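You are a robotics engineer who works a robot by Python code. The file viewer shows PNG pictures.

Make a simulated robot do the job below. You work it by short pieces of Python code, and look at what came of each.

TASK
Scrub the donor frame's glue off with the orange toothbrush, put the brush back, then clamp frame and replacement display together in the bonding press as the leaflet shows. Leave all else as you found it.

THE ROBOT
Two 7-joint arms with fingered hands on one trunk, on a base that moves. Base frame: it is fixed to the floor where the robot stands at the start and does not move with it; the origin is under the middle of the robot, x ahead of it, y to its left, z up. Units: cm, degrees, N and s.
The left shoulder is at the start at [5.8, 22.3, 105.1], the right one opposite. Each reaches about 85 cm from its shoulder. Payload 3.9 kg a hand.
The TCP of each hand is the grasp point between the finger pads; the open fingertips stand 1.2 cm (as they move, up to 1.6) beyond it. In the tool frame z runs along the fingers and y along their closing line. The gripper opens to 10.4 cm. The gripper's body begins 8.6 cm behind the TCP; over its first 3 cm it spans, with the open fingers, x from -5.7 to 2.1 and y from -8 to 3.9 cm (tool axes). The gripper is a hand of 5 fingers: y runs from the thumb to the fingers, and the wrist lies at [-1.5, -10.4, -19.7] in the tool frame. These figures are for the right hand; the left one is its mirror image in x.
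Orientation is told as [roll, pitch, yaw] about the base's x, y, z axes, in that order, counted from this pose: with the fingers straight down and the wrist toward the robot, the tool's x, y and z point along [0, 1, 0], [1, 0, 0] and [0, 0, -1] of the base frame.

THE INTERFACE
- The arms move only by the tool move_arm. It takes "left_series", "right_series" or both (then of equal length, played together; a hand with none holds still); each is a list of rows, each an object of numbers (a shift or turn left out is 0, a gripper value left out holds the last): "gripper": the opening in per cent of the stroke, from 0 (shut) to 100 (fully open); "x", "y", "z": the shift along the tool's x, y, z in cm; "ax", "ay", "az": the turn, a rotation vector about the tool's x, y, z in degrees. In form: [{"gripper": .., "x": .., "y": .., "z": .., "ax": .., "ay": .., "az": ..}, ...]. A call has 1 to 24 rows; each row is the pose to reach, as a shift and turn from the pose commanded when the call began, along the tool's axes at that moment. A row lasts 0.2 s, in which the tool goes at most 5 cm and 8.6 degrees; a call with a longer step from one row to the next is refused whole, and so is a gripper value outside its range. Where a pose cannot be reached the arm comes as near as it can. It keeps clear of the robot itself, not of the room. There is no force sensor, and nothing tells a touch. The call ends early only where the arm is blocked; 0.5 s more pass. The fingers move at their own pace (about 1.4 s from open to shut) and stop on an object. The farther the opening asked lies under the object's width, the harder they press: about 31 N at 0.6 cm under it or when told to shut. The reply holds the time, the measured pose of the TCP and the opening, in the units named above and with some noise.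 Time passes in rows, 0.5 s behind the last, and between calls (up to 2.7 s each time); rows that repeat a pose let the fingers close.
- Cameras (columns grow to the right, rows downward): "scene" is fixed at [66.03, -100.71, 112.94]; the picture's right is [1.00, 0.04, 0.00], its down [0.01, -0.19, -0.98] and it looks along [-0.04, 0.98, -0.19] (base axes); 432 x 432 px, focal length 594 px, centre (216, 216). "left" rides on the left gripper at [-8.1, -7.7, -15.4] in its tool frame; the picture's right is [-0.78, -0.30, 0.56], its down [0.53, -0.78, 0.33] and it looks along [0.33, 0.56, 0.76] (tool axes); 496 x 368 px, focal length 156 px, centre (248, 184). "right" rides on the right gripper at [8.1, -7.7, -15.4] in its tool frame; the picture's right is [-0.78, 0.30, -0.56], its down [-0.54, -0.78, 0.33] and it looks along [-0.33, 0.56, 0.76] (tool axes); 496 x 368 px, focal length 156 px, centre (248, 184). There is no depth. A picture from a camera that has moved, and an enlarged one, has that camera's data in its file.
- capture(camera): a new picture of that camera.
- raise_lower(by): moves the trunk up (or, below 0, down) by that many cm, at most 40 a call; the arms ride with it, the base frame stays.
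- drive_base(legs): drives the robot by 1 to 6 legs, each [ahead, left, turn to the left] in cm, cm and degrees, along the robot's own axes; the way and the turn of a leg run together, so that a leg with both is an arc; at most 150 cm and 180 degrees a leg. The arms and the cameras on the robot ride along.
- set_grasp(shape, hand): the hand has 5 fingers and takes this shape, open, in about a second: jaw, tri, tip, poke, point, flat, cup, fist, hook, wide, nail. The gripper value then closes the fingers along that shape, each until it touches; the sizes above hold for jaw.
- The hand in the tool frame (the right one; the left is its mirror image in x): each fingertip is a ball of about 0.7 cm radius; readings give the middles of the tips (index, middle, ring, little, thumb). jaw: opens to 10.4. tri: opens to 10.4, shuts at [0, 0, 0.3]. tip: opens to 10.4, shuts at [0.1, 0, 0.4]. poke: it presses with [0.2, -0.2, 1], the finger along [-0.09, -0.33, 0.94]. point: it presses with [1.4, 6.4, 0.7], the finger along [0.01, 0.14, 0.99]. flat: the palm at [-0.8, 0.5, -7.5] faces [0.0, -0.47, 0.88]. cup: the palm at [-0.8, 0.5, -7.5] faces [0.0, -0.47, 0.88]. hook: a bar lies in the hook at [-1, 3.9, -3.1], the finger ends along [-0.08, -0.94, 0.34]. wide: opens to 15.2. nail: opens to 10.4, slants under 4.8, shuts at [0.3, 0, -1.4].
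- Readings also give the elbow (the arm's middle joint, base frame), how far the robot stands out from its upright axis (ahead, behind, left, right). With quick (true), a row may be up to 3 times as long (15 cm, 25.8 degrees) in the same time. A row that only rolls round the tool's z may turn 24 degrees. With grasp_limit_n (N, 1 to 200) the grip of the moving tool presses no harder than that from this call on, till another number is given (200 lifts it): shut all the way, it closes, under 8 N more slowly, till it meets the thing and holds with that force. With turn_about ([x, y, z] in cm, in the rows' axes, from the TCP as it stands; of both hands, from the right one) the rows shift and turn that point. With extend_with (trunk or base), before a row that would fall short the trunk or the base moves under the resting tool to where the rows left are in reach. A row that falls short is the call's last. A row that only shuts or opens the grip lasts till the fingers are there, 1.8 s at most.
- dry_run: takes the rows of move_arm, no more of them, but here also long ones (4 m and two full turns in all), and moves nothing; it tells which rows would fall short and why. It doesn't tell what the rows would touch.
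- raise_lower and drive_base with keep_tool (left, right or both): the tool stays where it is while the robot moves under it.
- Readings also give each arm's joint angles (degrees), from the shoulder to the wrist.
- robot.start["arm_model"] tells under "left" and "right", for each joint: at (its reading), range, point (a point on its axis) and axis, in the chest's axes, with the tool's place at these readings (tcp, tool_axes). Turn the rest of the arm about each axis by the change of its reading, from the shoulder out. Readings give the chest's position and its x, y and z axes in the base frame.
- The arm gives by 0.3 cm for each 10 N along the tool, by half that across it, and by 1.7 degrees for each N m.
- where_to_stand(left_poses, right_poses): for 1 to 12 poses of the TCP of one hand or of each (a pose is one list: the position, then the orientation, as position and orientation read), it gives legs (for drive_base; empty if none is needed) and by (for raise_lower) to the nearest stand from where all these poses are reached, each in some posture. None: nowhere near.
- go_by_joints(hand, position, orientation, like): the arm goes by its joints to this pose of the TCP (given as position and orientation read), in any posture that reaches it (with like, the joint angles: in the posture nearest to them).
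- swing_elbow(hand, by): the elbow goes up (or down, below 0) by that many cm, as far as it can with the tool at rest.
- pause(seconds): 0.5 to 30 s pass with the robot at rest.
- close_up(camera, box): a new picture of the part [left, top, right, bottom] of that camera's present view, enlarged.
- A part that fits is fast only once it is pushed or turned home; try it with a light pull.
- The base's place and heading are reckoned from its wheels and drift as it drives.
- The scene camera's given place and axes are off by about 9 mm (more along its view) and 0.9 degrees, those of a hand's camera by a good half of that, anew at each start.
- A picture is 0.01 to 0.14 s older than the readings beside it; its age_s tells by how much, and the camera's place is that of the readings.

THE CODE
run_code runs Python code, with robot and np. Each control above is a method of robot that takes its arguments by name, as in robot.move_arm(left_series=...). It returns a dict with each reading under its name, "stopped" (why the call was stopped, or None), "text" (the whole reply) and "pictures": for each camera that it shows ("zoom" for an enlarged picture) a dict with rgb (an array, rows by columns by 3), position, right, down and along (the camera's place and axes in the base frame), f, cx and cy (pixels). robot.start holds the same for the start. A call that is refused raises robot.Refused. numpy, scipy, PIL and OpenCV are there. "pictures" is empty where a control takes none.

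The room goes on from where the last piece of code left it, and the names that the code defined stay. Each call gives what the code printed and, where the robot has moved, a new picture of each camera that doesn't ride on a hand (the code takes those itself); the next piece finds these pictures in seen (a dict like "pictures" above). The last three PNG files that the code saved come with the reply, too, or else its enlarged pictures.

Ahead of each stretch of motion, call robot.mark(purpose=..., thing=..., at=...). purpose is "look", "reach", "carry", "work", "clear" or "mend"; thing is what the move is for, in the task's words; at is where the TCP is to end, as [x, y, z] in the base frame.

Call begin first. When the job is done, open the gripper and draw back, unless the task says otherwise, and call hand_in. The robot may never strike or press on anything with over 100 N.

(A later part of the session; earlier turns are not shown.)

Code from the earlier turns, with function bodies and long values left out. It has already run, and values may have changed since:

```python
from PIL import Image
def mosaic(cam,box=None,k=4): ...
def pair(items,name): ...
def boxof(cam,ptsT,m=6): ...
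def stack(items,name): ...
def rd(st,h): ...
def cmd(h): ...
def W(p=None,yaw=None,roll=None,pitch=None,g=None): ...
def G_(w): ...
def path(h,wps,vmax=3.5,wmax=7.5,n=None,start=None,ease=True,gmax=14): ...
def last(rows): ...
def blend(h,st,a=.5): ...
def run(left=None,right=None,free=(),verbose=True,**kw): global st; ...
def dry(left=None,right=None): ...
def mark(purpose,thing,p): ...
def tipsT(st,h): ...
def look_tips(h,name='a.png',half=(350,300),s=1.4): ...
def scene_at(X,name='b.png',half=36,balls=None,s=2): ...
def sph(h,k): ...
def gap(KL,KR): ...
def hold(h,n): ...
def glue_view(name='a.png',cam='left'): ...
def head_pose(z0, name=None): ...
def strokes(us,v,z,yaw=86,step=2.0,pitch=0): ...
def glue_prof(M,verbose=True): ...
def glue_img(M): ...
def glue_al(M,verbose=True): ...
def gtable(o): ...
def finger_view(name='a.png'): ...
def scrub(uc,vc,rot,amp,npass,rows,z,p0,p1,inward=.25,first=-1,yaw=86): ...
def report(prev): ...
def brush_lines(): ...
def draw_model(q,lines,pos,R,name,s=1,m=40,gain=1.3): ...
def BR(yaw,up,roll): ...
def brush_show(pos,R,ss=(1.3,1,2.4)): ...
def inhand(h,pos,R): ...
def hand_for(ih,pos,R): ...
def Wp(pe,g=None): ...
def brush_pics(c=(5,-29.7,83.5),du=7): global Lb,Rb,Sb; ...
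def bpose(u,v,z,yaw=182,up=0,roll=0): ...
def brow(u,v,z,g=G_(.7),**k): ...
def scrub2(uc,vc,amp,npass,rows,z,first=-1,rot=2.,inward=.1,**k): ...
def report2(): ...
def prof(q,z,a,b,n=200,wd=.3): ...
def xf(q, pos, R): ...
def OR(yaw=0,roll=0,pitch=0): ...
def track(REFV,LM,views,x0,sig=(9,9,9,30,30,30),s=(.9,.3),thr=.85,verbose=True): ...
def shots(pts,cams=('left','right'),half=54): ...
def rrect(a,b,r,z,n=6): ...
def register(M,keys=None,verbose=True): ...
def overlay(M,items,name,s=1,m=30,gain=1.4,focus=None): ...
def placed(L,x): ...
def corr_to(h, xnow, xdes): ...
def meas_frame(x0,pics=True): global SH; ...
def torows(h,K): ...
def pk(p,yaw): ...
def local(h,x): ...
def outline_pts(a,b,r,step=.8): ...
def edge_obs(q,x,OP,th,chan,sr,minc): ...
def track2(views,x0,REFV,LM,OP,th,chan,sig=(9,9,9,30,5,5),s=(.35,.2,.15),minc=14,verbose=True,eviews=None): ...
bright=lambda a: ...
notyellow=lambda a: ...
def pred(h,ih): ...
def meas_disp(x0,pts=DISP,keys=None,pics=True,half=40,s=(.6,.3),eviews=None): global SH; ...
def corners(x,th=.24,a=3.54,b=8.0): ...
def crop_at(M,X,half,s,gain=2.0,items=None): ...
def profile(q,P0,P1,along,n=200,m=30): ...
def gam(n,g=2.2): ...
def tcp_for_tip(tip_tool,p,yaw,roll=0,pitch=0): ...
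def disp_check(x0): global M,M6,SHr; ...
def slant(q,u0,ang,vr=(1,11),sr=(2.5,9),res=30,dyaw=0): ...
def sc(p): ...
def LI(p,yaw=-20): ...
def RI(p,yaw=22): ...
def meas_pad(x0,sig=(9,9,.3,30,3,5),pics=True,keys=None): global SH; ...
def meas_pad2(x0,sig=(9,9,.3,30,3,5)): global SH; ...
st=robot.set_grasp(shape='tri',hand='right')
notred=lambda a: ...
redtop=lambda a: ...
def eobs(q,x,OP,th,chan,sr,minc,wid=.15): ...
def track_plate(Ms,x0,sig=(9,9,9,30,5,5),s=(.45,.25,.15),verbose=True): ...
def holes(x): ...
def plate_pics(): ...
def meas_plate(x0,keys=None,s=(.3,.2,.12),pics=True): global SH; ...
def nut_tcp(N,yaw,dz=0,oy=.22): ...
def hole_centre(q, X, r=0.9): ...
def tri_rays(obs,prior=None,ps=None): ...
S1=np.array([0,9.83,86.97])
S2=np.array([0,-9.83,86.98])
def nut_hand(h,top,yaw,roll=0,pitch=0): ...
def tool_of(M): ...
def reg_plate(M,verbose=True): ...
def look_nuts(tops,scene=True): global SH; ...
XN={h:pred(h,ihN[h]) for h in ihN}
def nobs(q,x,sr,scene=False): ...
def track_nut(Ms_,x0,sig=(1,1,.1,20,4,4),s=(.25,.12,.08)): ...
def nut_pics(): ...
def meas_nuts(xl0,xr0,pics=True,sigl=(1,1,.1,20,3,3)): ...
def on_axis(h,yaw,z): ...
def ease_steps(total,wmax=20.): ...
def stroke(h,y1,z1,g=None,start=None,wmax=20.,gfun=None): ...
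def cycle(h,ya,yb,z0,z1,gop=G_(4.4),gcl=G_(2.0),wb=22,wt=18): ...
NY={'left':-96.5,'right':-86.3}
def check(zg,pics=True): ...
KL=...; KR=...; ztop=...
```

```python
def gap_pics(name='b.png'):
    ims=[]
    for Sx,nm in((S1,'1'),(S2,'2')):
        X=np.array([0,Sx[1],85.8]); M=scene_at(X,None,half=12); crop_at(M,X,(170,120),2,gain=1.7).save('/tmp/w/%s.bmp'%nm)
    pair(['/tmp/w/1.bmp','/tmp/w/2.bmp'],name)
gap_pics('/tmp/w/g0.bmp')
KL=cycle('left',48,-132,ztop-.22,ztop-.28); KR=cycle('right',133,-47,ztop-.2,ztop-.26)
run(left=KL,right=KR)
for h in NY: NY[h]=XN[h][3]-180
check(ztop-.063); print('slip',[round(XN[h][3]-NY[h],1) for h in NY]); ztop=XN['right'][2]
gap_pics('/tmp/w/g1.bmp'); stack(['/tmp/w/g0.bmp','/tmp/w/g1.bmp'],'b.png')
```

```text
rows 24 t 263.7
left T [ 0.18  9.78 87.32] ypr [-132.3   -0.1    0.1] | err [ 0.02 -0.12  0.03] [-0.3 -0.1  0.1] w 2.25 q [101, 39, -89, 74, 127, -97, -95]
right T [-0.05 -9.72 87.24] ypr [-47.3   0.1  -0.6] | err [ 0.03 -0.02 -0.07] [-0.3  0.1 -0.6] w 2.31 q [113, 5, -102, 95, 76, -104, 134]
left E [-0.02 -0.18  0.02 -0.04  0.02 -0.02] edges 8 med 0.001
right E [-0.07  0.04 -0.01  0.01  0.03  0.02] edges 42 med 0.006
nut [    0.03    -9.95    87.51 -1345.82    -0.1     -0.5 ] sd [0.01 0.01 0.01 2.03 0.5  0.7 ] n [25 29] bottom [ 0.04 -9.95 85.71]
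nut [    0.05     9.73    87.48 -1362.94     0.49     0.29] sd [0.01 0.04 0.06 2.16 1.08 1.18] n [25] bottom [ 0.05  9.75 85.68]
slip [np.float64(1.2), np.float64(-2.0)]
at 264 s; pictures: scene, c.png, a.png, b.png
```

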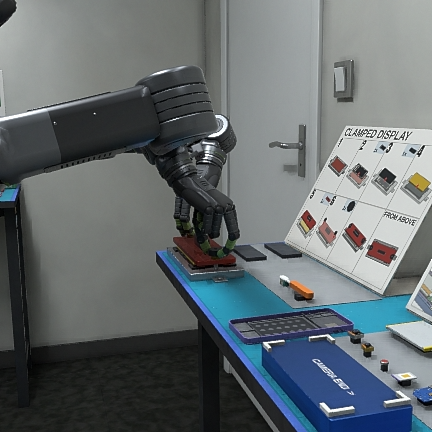

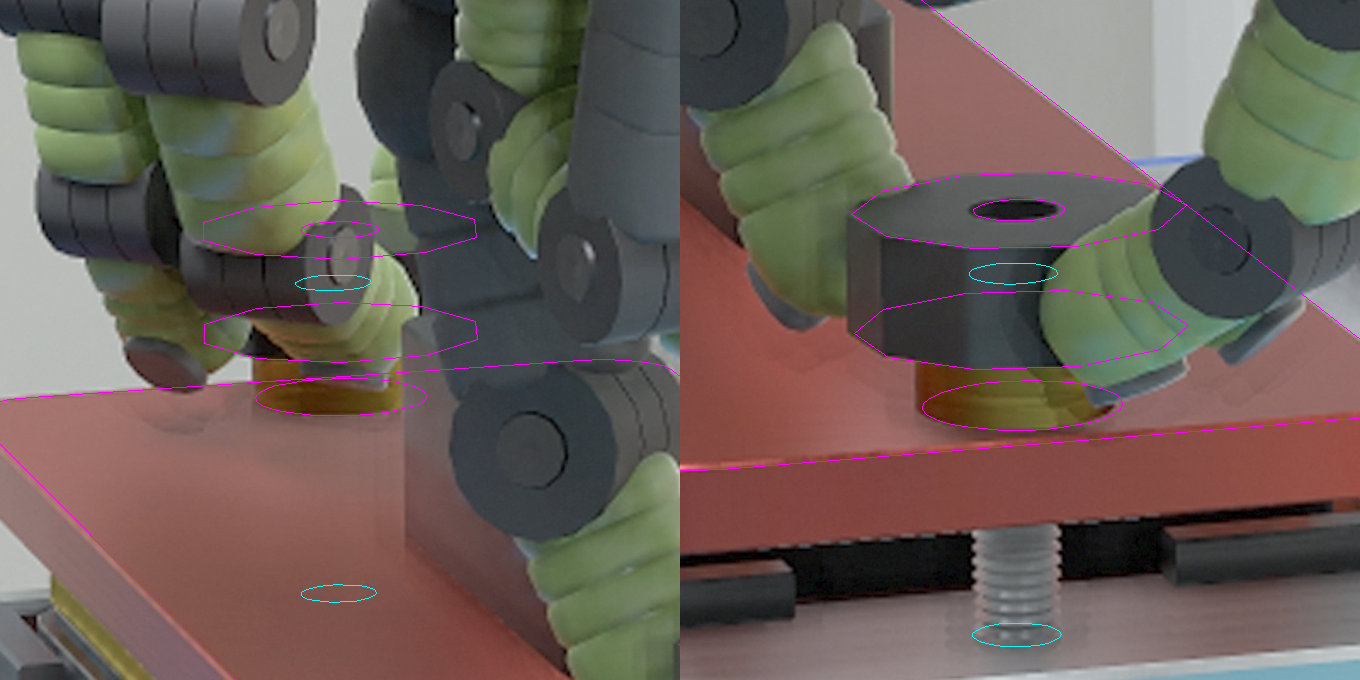

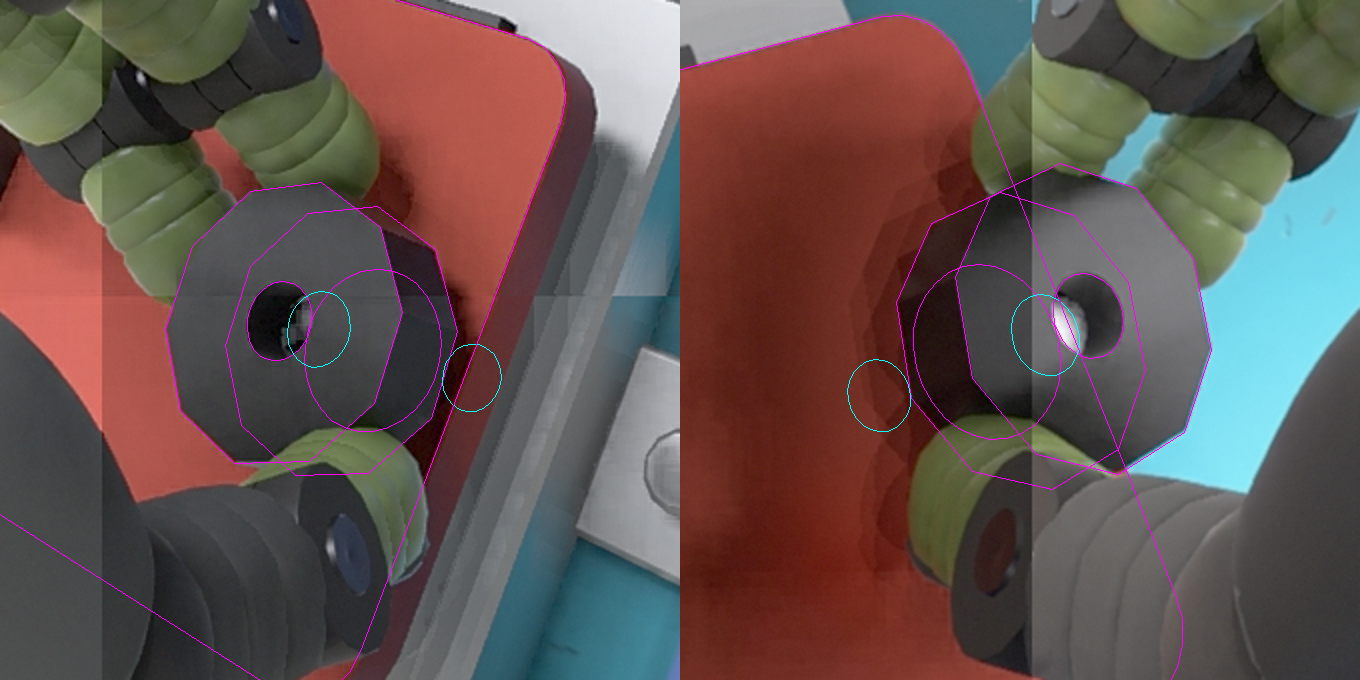

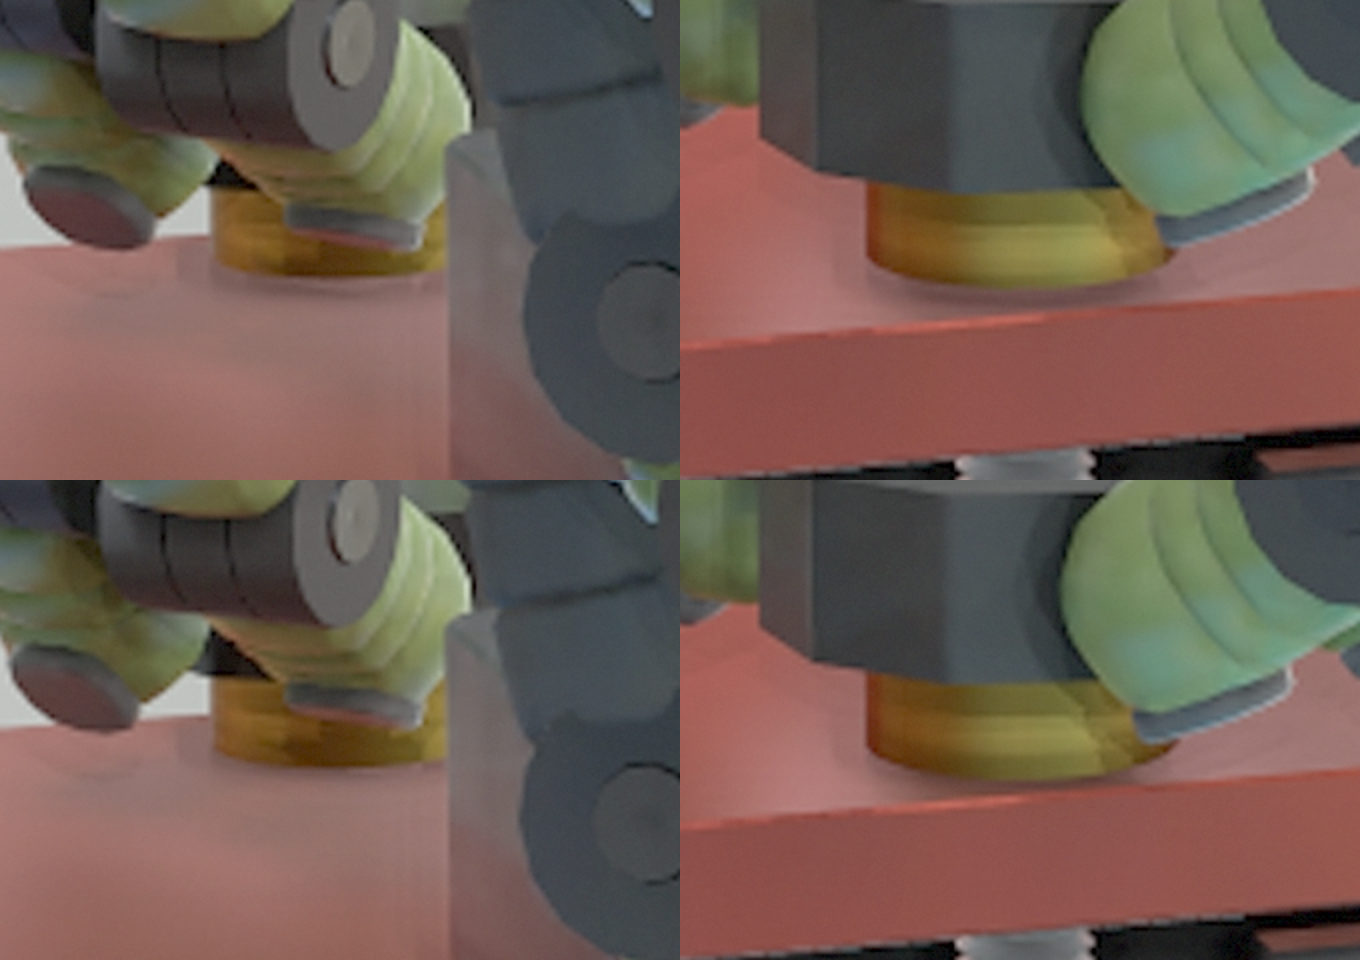

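```python
def nut_dz_ref():
    global ZREF
    ZREF={k:scene_at(np.array([0,Sx[1],86.3]),None,half=12) for k,Sx in(('left',S1),('right',S2))}
    return ZREF
Z0=nut_dz_ref()
KL=cycle('left',48,-132,ztop-.22,ztop-.28,wt=15); KR=cycle('right',133,-47,ztop-.2,ztop-.26,wt=15); print(len(KL))
def run_cycle(KL,KR,nb=12,**kw):
    if len(KL)<=24: return run(left=KL,right=KR,**kw)
    run(left=KL[:nb],right=KR[:nb],verbose=False,**kw); return run(left=KL[nb:],right=KR[nb:])
print([round(k[3]) for k in KL],[round(k[6]) for k in KL])
run_cycle(KL,KR)
for h in NY: NY[h]=XN[h][3]-180
check(ztop-.06); print('slip',[round(XN[h][3]-NY[h],1) for h in NY]); ztop=XN['right'][2]
gap_pics('/tmp/w/g2.bmp'); stack(['/tmp/w/g1.bmp','/tmp/w/g2.bmp'],'b.png')
print(st['left_fingertips'],st['right_fingertips'])
```

```text
26
[-132, -125, -104, -84, -63, -42, -21, 0, 20, 41, 48, 48, 43, 29, 15, 1, -14, -28, -42, -56, -70, -85, -99, -113, -127, -132] [42, 42, 42, 42, 42, 42, 42, 42, 42, 42, 35, 19, 19, 19, 19, 19, 19, 19, 19, 19, 19, 19, 19, 19, 19, 19]
rows 14 t 272.4
left T [ 0.83  9.29 87.29] ypr [-131.7   -1.    -0.5] | err [ 0.67 -0.61  0.06] [ 0.3 -1.  -0.5] w 1.92 q [101, 39, -89, 75, 128, -95, -95]
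right T [ 0.27 -9.43 87.29] ypr [-46.3   0.6  -0.8] | err [0.35 0.27 0.04] [ 0.7  0.6 -0.8] w 2.21 q [114, 5, -102, 95, 76, -104, 134]
left E [-0.01 -0.2   0.01 -0.02 -0.   -0.03] edges 14 med 0.001
right E [ 0.01  0.    0.03  0.01 -0.01  0.09] edges 41 med 0.006
nut [    0.03    -9.89    87.46 -1530.3     -0.1     -0.57] sd [0.01 0.01 0.   1.93 0.4  0.64] n [23 29] bottom [ 0.04 -9.89 85.66]
nut [    0.04     9.73    87.47 -1557.22     0.05    -0.26] sd [0.01 0.04 0.06 2.53 1.36 1.19] n [21] bottom [ 0.05  9.73 85.67]
slip [np.float64(-14.3), np.float64(-4.5)]
[[-0.82, 2.05, 0.43], [0.85, 1.09, 0.14], [2.46, -0.32, -6.59], [3.7, -0.52, -7.14], [0.79, -1.1, -0.05]] [[0.91, 1.42, 0.4], [-0.85, 2.1, 0.42], [-2.55, -0.37, -6.63], [-3.68, -0.53, -7.12], [0.15, -1.68, 0.21]]
at 272 s; pictures: scene, c.png, a.png, b.png
```

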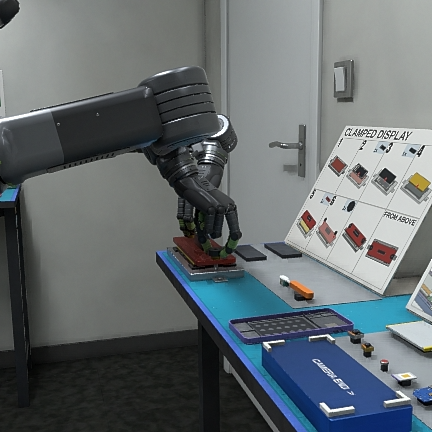

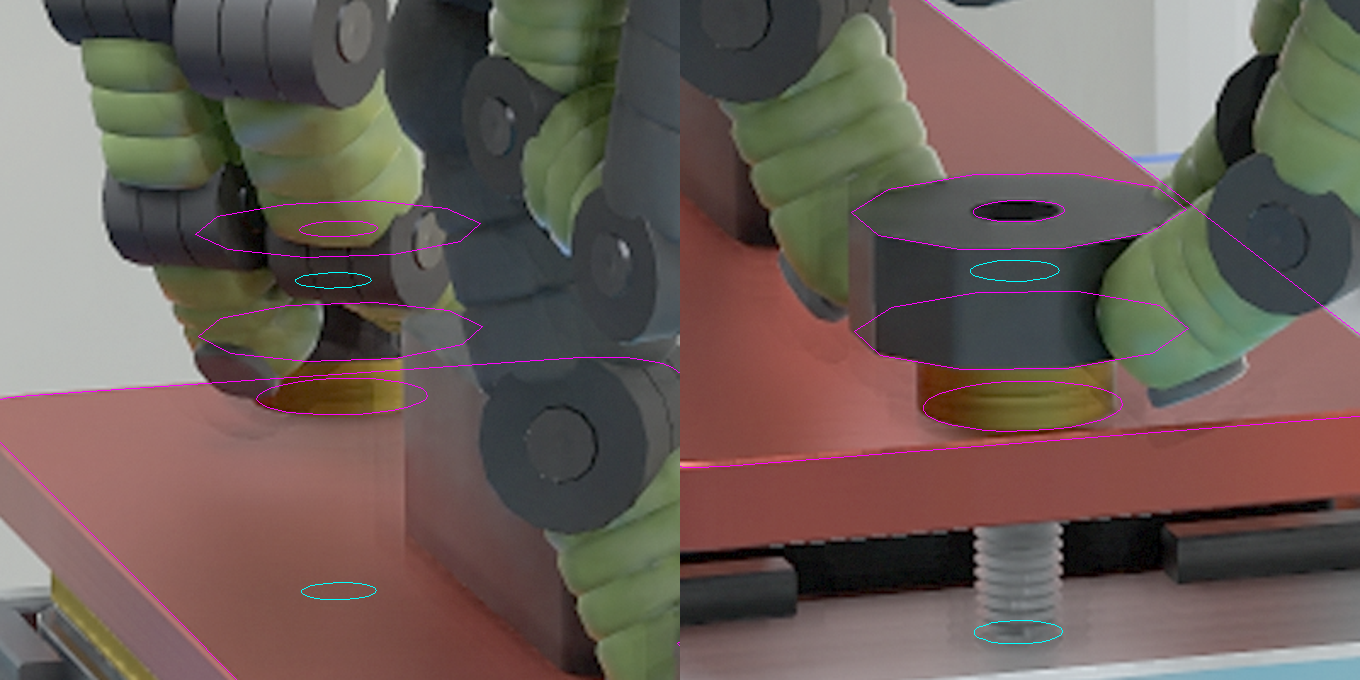

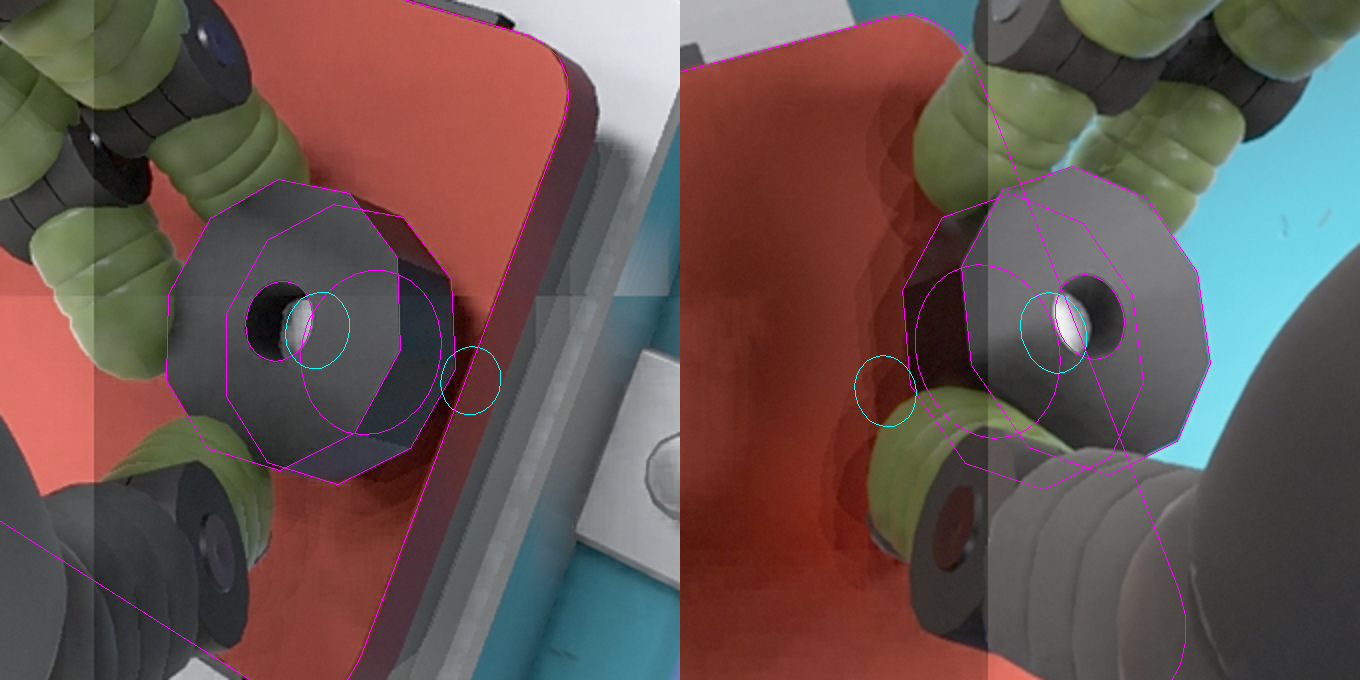

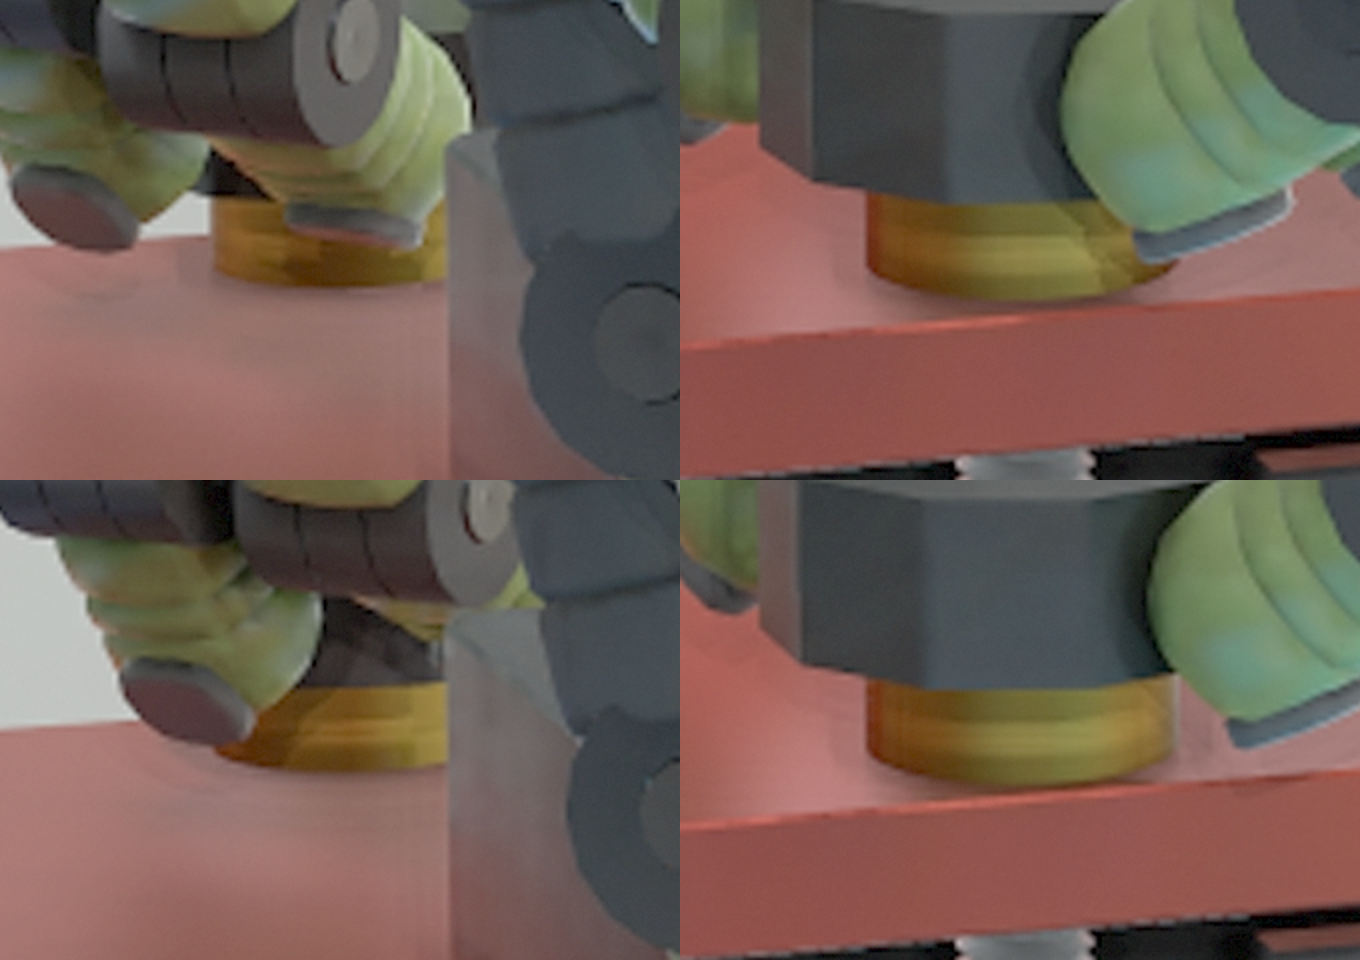

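```python
yl0,yr0=XN['left'][3],XN['right'][3]
KL=cycle('left',-63,-91,ztop-.22,ztop-.23,wt=7,gcl=G_(1.6)); KR=cycle('right',34,6,ztop-.2,ztop-.21,wt=7,gcl=G_(1.6))
print(len(KL),len(KR),gap(KL,KR)); print([round(k[3]) for k in KL],[round(k[3]) for k in KR])
mark('work','knob nuts',KR[-1][:3])
run(left=KL,right=KR,grasp_limit_n=30)
NY={'left':yl0,'right':yr0}
check(ztop); print('turned',[round(XN[h][3]-NY[h],1) for h in NY])
gap_pics('/tmp/w/g3.bmp'); stack(['/tmp/w/g2.bmp','/tmp/w/g3.bmp'],'b.png')
print(st['left_fingertips'],st['right_fingertips'])
```

```text
13 14 [ 3.4  3.9  5.8  8.3 11.4 10.2  9.8  9.8  9.8 10.2 10.7 11.2 10.5 10.2]
[-132, -126, -107, -88, -69, -63, -63, -65, -71, -77, -83, -89, -91] [-47, -41, -24, -6, 11, 28, 34, 34, 32, 26, 20, 14, 8, 6]
rows 14 t 276.8
left T [ 0.28 10.1  87.14] ypr [-90.6  -0.1  -0.1] | err [ 0.21  0.12 -0.09] [ 0.4 -0.1 -0.1] w 2.07 q [103, 53, -92, 92, 123, -69, -58]
right T [-0.37 -9.7  87.19] ypr [ 6.4  0.3 -0.2] | err [-0.21  0.12 -0.06] [ 0.4  0.3 -0.2] w 2.0 q [116, 22, -104, 112, 63, -75, 92]
left E [ 0.04 -0.17  0.03 -0.1  -0.03  0.09] edges 47 med 0.005
right E [ 0.01 -0.07  0.01 -0.06  0.01 -0.01] edges 50 med 0.006
nut [    0.01    -9.91    87.47 -1530.23    -0.01    -0.23] sd [0.01 0.01 0.   2.02 0.32 0.51] n [21 29] bottom [ 0.02 -9.91 85.67]
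nut [    0.03     9.72    87.47 -1556.49     0.32     0.23] sd [0.04 0.03 0.06 1.71 1.06 1.02] n [24] bottom [ 0.02  9.73 85.67]
turned [np.float64(0.7), np.float64(0.1)]
[[-1.0, 1.97, 0.38], [1.14, 1.69, 0.33], [2.54, -0.52, -6.48], [3.73, -0.53, -6.99], [-0.6, -1.55, 0.17]] [[0.87, 1.63, 0.38], [-0.8, 2.24, 0.41], [-2.46, -0.71, -6.43], [-3.56, -0.67, -6.91], [-0.4, -1.55, 0.17]]
at 277 s; pictures: scene, c.png, a.png, b.png
```

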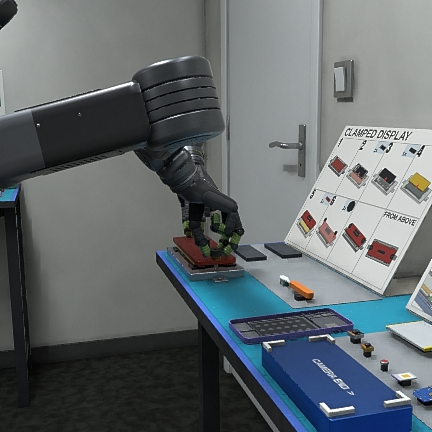

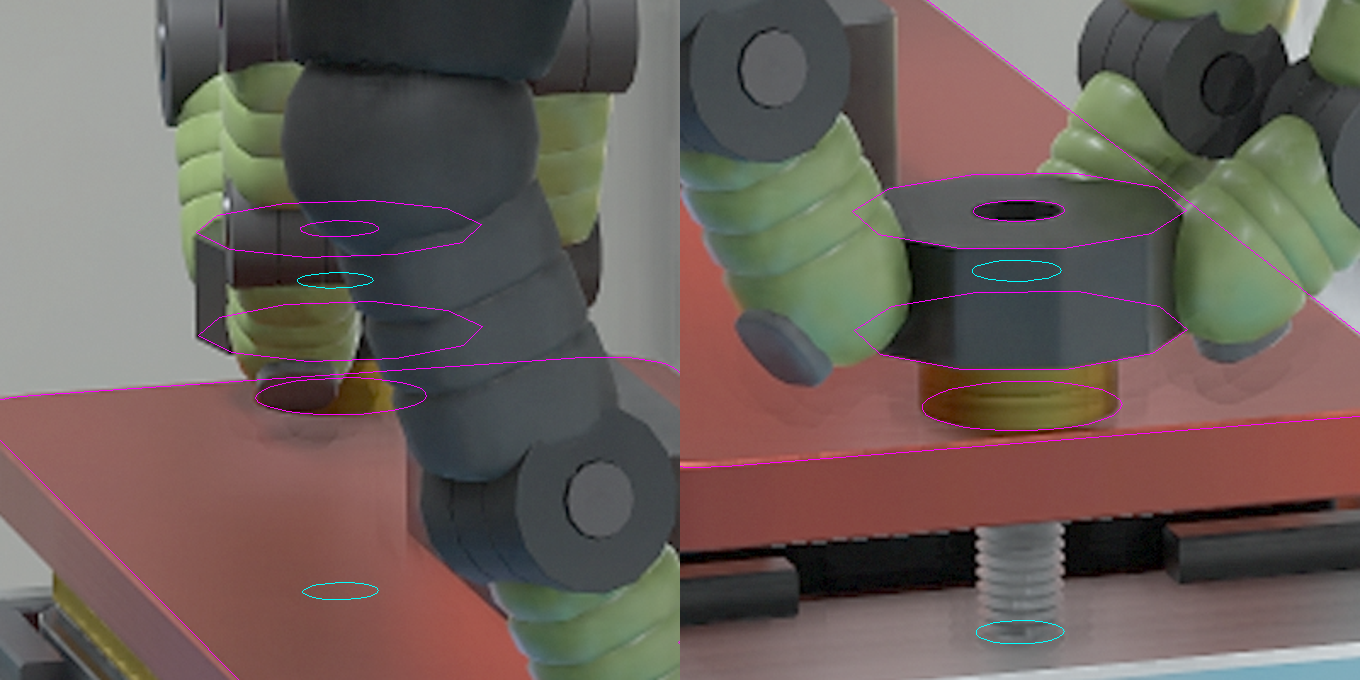

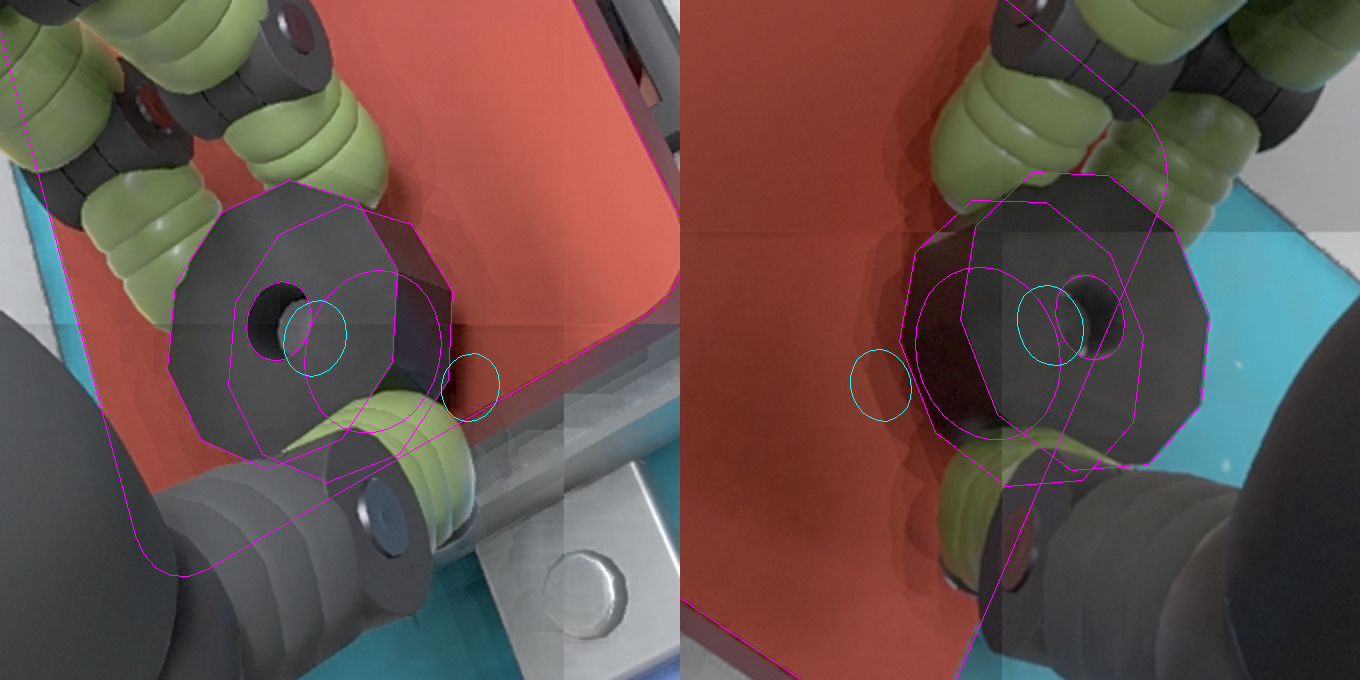

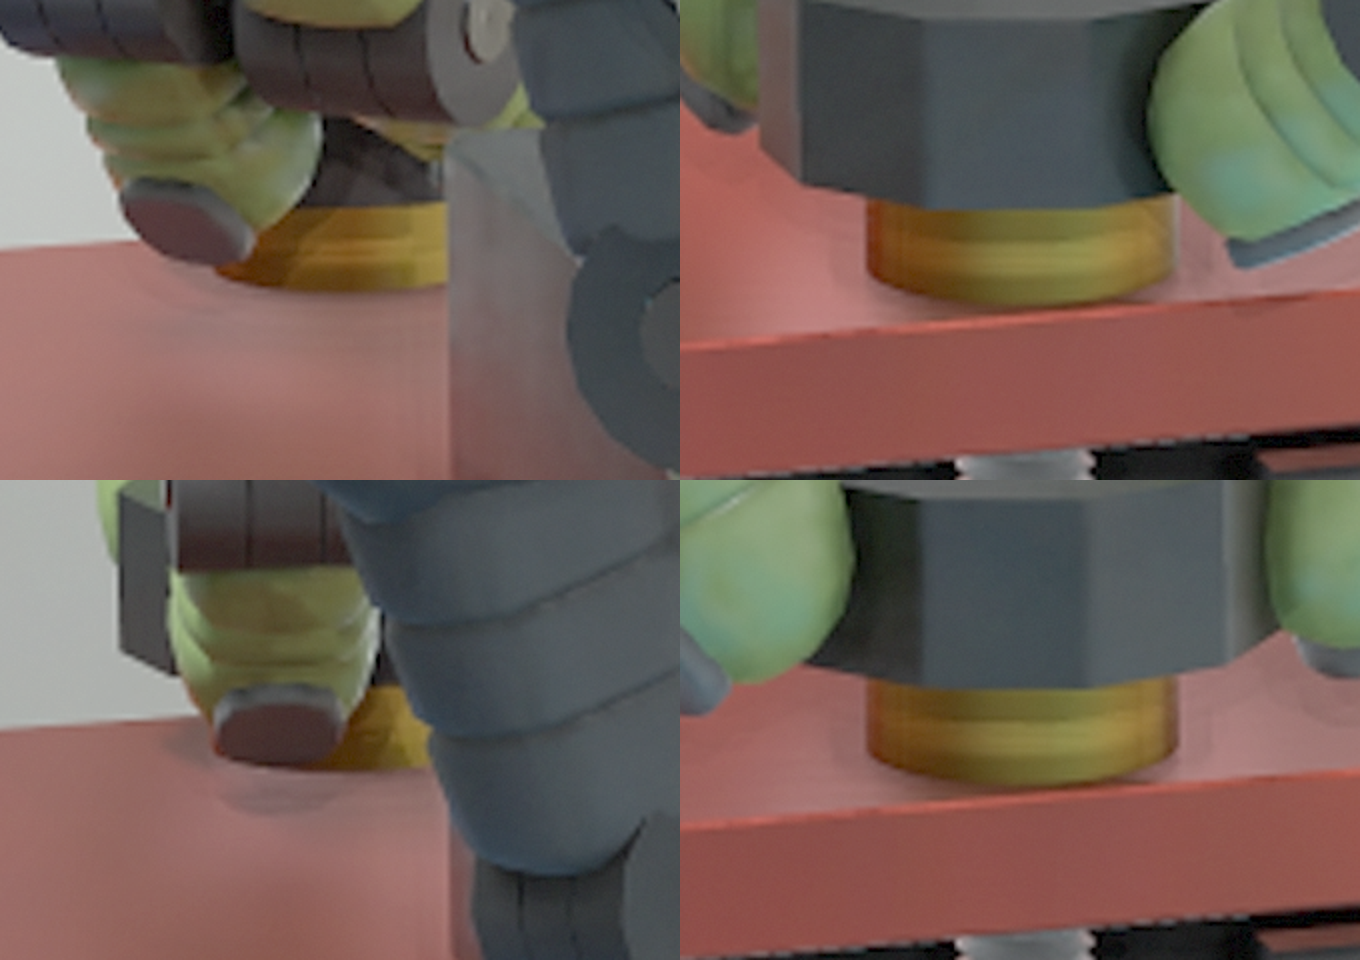

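```python
pL,eL,_=cmd('left'); pR,eR,_=cmd('right')
KL=path('left',[W(pL+[0,0,.45])],vmax=.25); KR=path('right',[W(pR+[0,0,.45])],vmax=.25)
mark('work','knob nuts',KR[-1][:3])
run(left=KL,right=KR)
check(ztop); print('turned',[round(XN[h][3]-NY[h],1) for h in NY])
gap_pics('/tmp/w/g4.bmp'); stack(['/tmp/w/g3.bmp','/tmp/w/g4.bmp'],'b.png')
```

```text
rows 4 t 278.2
left T [ 0.2  10.07 87.23] ypr [-90.2   0.    0. ] | err [ 0.13  0.09 -0.45] [0.8 0.  0. ] w 2.12 q [104, 53, -92, 93, 122, -69, -57]
right T [-0.32 -9.65 87.19] ypr [ 6.5  0.2 -0.1] | err [-0.17  0.16 -0.51] [ 0.5  0.2 -0.1] w 2.11 q [116, 22, -103, 113, 63, -75, 91]
left E [ 0.08 -0.17  0.06 -0.03 -0.04 -0.01] edges 47 med 0.005
right E [-0.01 -0.05 -0.01 -0.05  0.05 -0.06] edges 50 med 0.007
nut [    0.01    -9.88    87.46 -1531.68     0.05    -0.06] sd [0.01 0.01 0.   1.98 0.31 0.5 ] n [22 31] bottom [ 0.01 -9.88 85.66]
nut [    0.04     9.72    87.47 -1557.76     0.2      0.05] sd [0.03 0.03 0.06 1.68 1.16 1.02] n [27] bottom [ 0.03  9.73 85.67]
turned [np.float64(-0.5), np.float64(-1.4)]
at 278 s; pictures: scene, c.png, a.png, b.png
```

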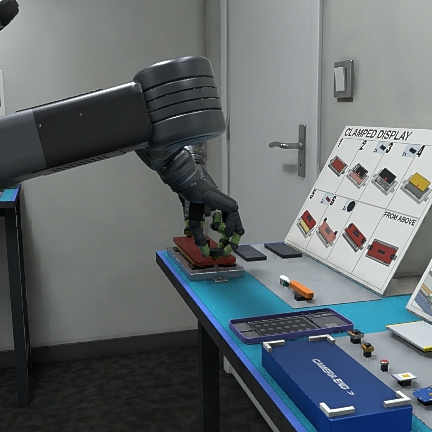

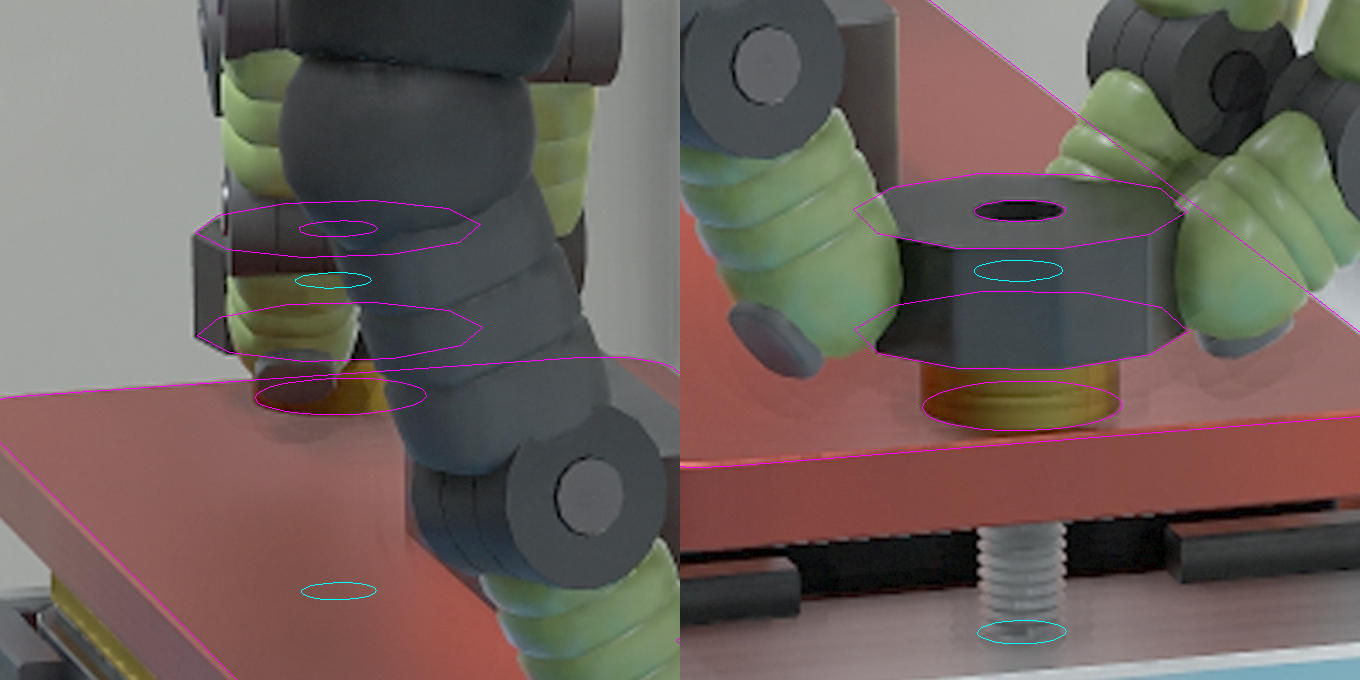

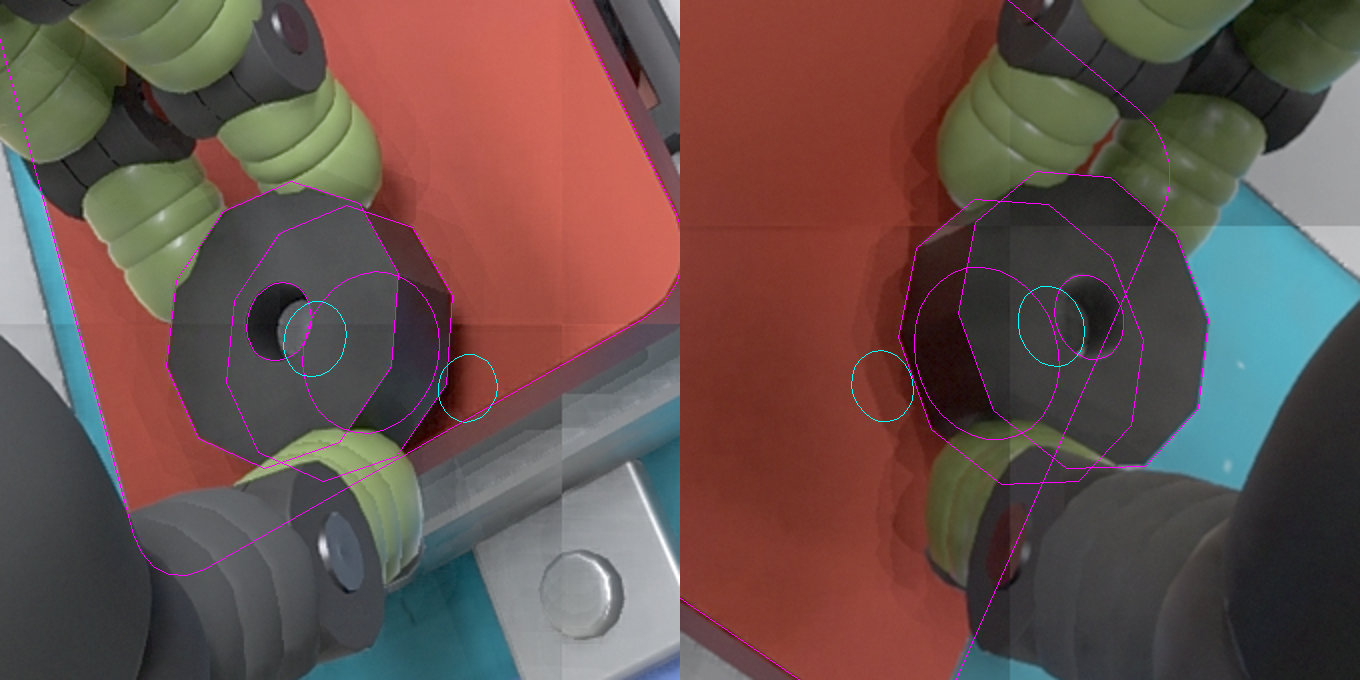

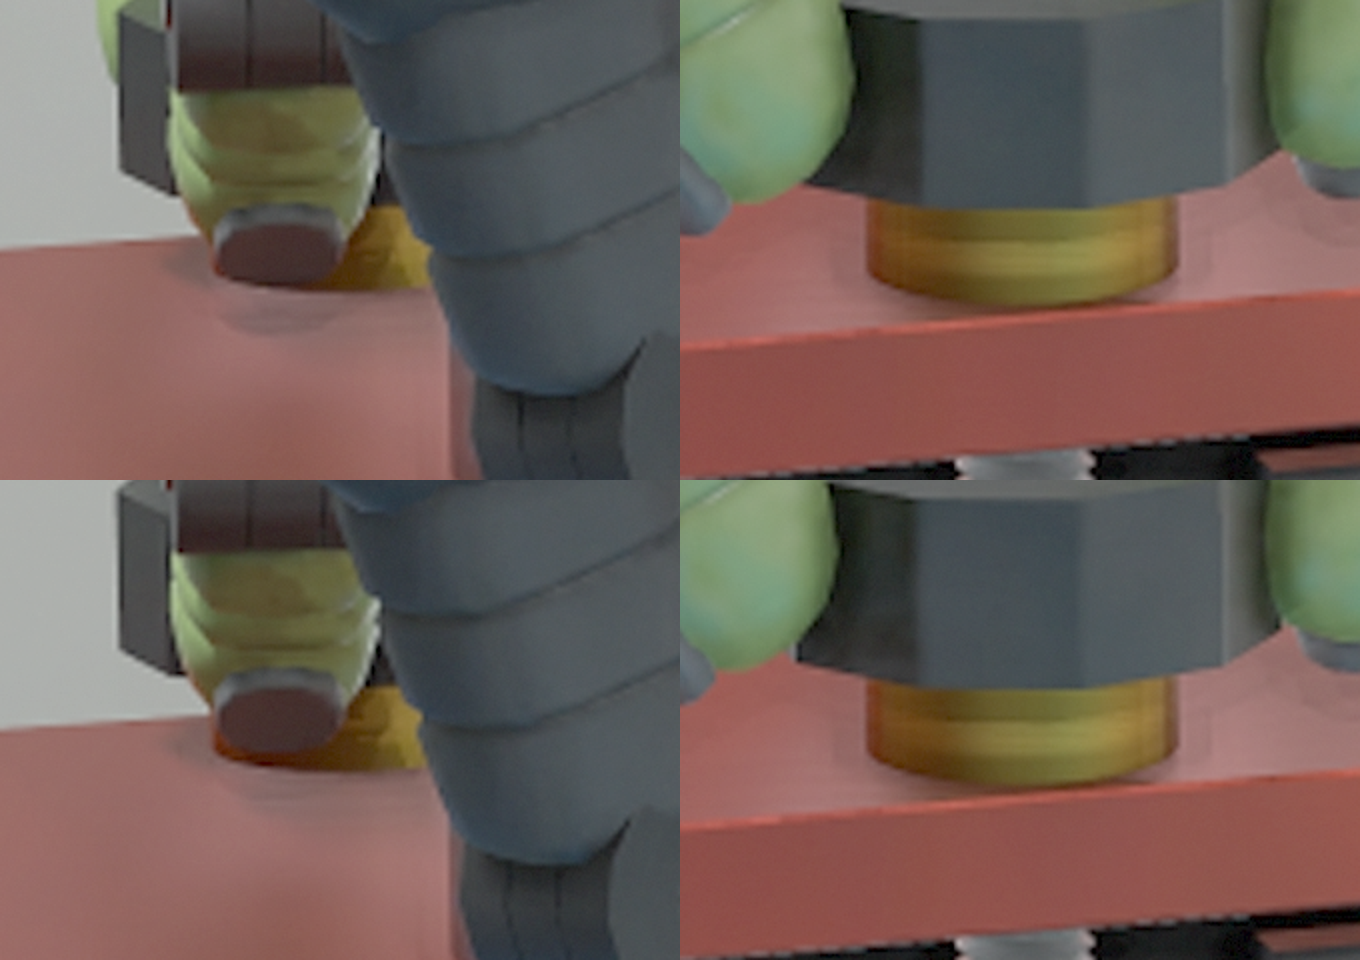

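```python
pL,eL,_=cmd('left'); pR,eR,_=cmd('right')
KL=[np.r_[pL-[0,0,.3],eL,G_(4.4)]]; KR=[np.r_[pR-[0,0,.3],eR,G_(4.4)]]
KL+=path('left',[W(pL+[0,.2,3],-86,g=G_(5)),W([-4,15,96],-58,g=G_(8)),W([-9,21,100],-30,g=100)],start=last(KL),vmax=3)
KR+=path('right',[W(pR+[0,-.2,3],6,g=G_(5)),W([-4,-15,96],4,g=G_(8)),W([-9,-21,100],0,g=100)],start=last(KR),vmax=3,n=len(KL)-1)
print(len(KL),len(KR),gap(KL,KR)); dry(KL,KR)
```

```text
12 12 [10.2 10.2 10.3 11.4 13.4 15.7 18.1 19.9 21.3 22.8 24.3 24.9]
every row is in reach
left fingertips at the last pose, as now bent (base frame): [[45.0, 30.6, 99.6], [45.2, 32.5, 99.7], [43.3, 34.5, 106.6], [43.5, 35.7, 107.0], [41.6, 32.3, 99.7]]
right fingertips at the last pose, as now bent (base frame): [[57.5, -6.4, 99.5], [58.4, -8.0, 99.5], [56.5, -10.4, 106.5], [56.7, -11.6, 107.0], [54.7, -8.6, 99.7]]
at 278 s; pictures: scene
```

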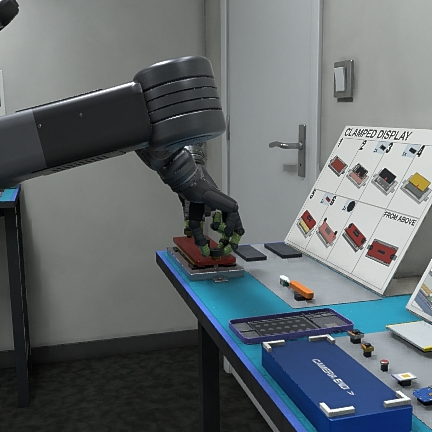

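```python
mark('clear','knob nuts',KR[-1][:3])
run(left=KL,right=KR)
M=scene_at([0,0,85.3],None,half=40); crop_at(M,[0,0,85.3],(215,160),3,gain=1.7).save('a.png')
Mw=mosaic('scene',[150,200,432,400],3); I=Image.fromarray(Mw['rgb']); I.save('b.png')
Ml=mosaic('left',boxof('left',np.array([[a,b,z] for a in(-6,22) for b in(-30,14) for z in (82,88)])),4)
I=Image.fromarray(Ml['rgb']); I.thumbnail((1300,1000)); I.save('c.png')
```

```text
rows 12 t 281.1
left T [-8.87 20.89 99.7 ] ypr [-30.   -0.2   0.1] | err [ 0.13 -0.11 -0.3 ] [-0.  -0.2  0.1] w 10.09 q [126, 83, -88, 122, 101, -75, 12]
right T [ -9.22 -20.93  99.72] ypr [-0.3  0.3  0.1] | err [-0.22  0.07 -0.28] [-0.3  0.3  0.1] w 9.72 q [132, 43, -93, 131, 84, -88, 89]
at 290 s; pictures: scene, a.png, b.png, c.png
```

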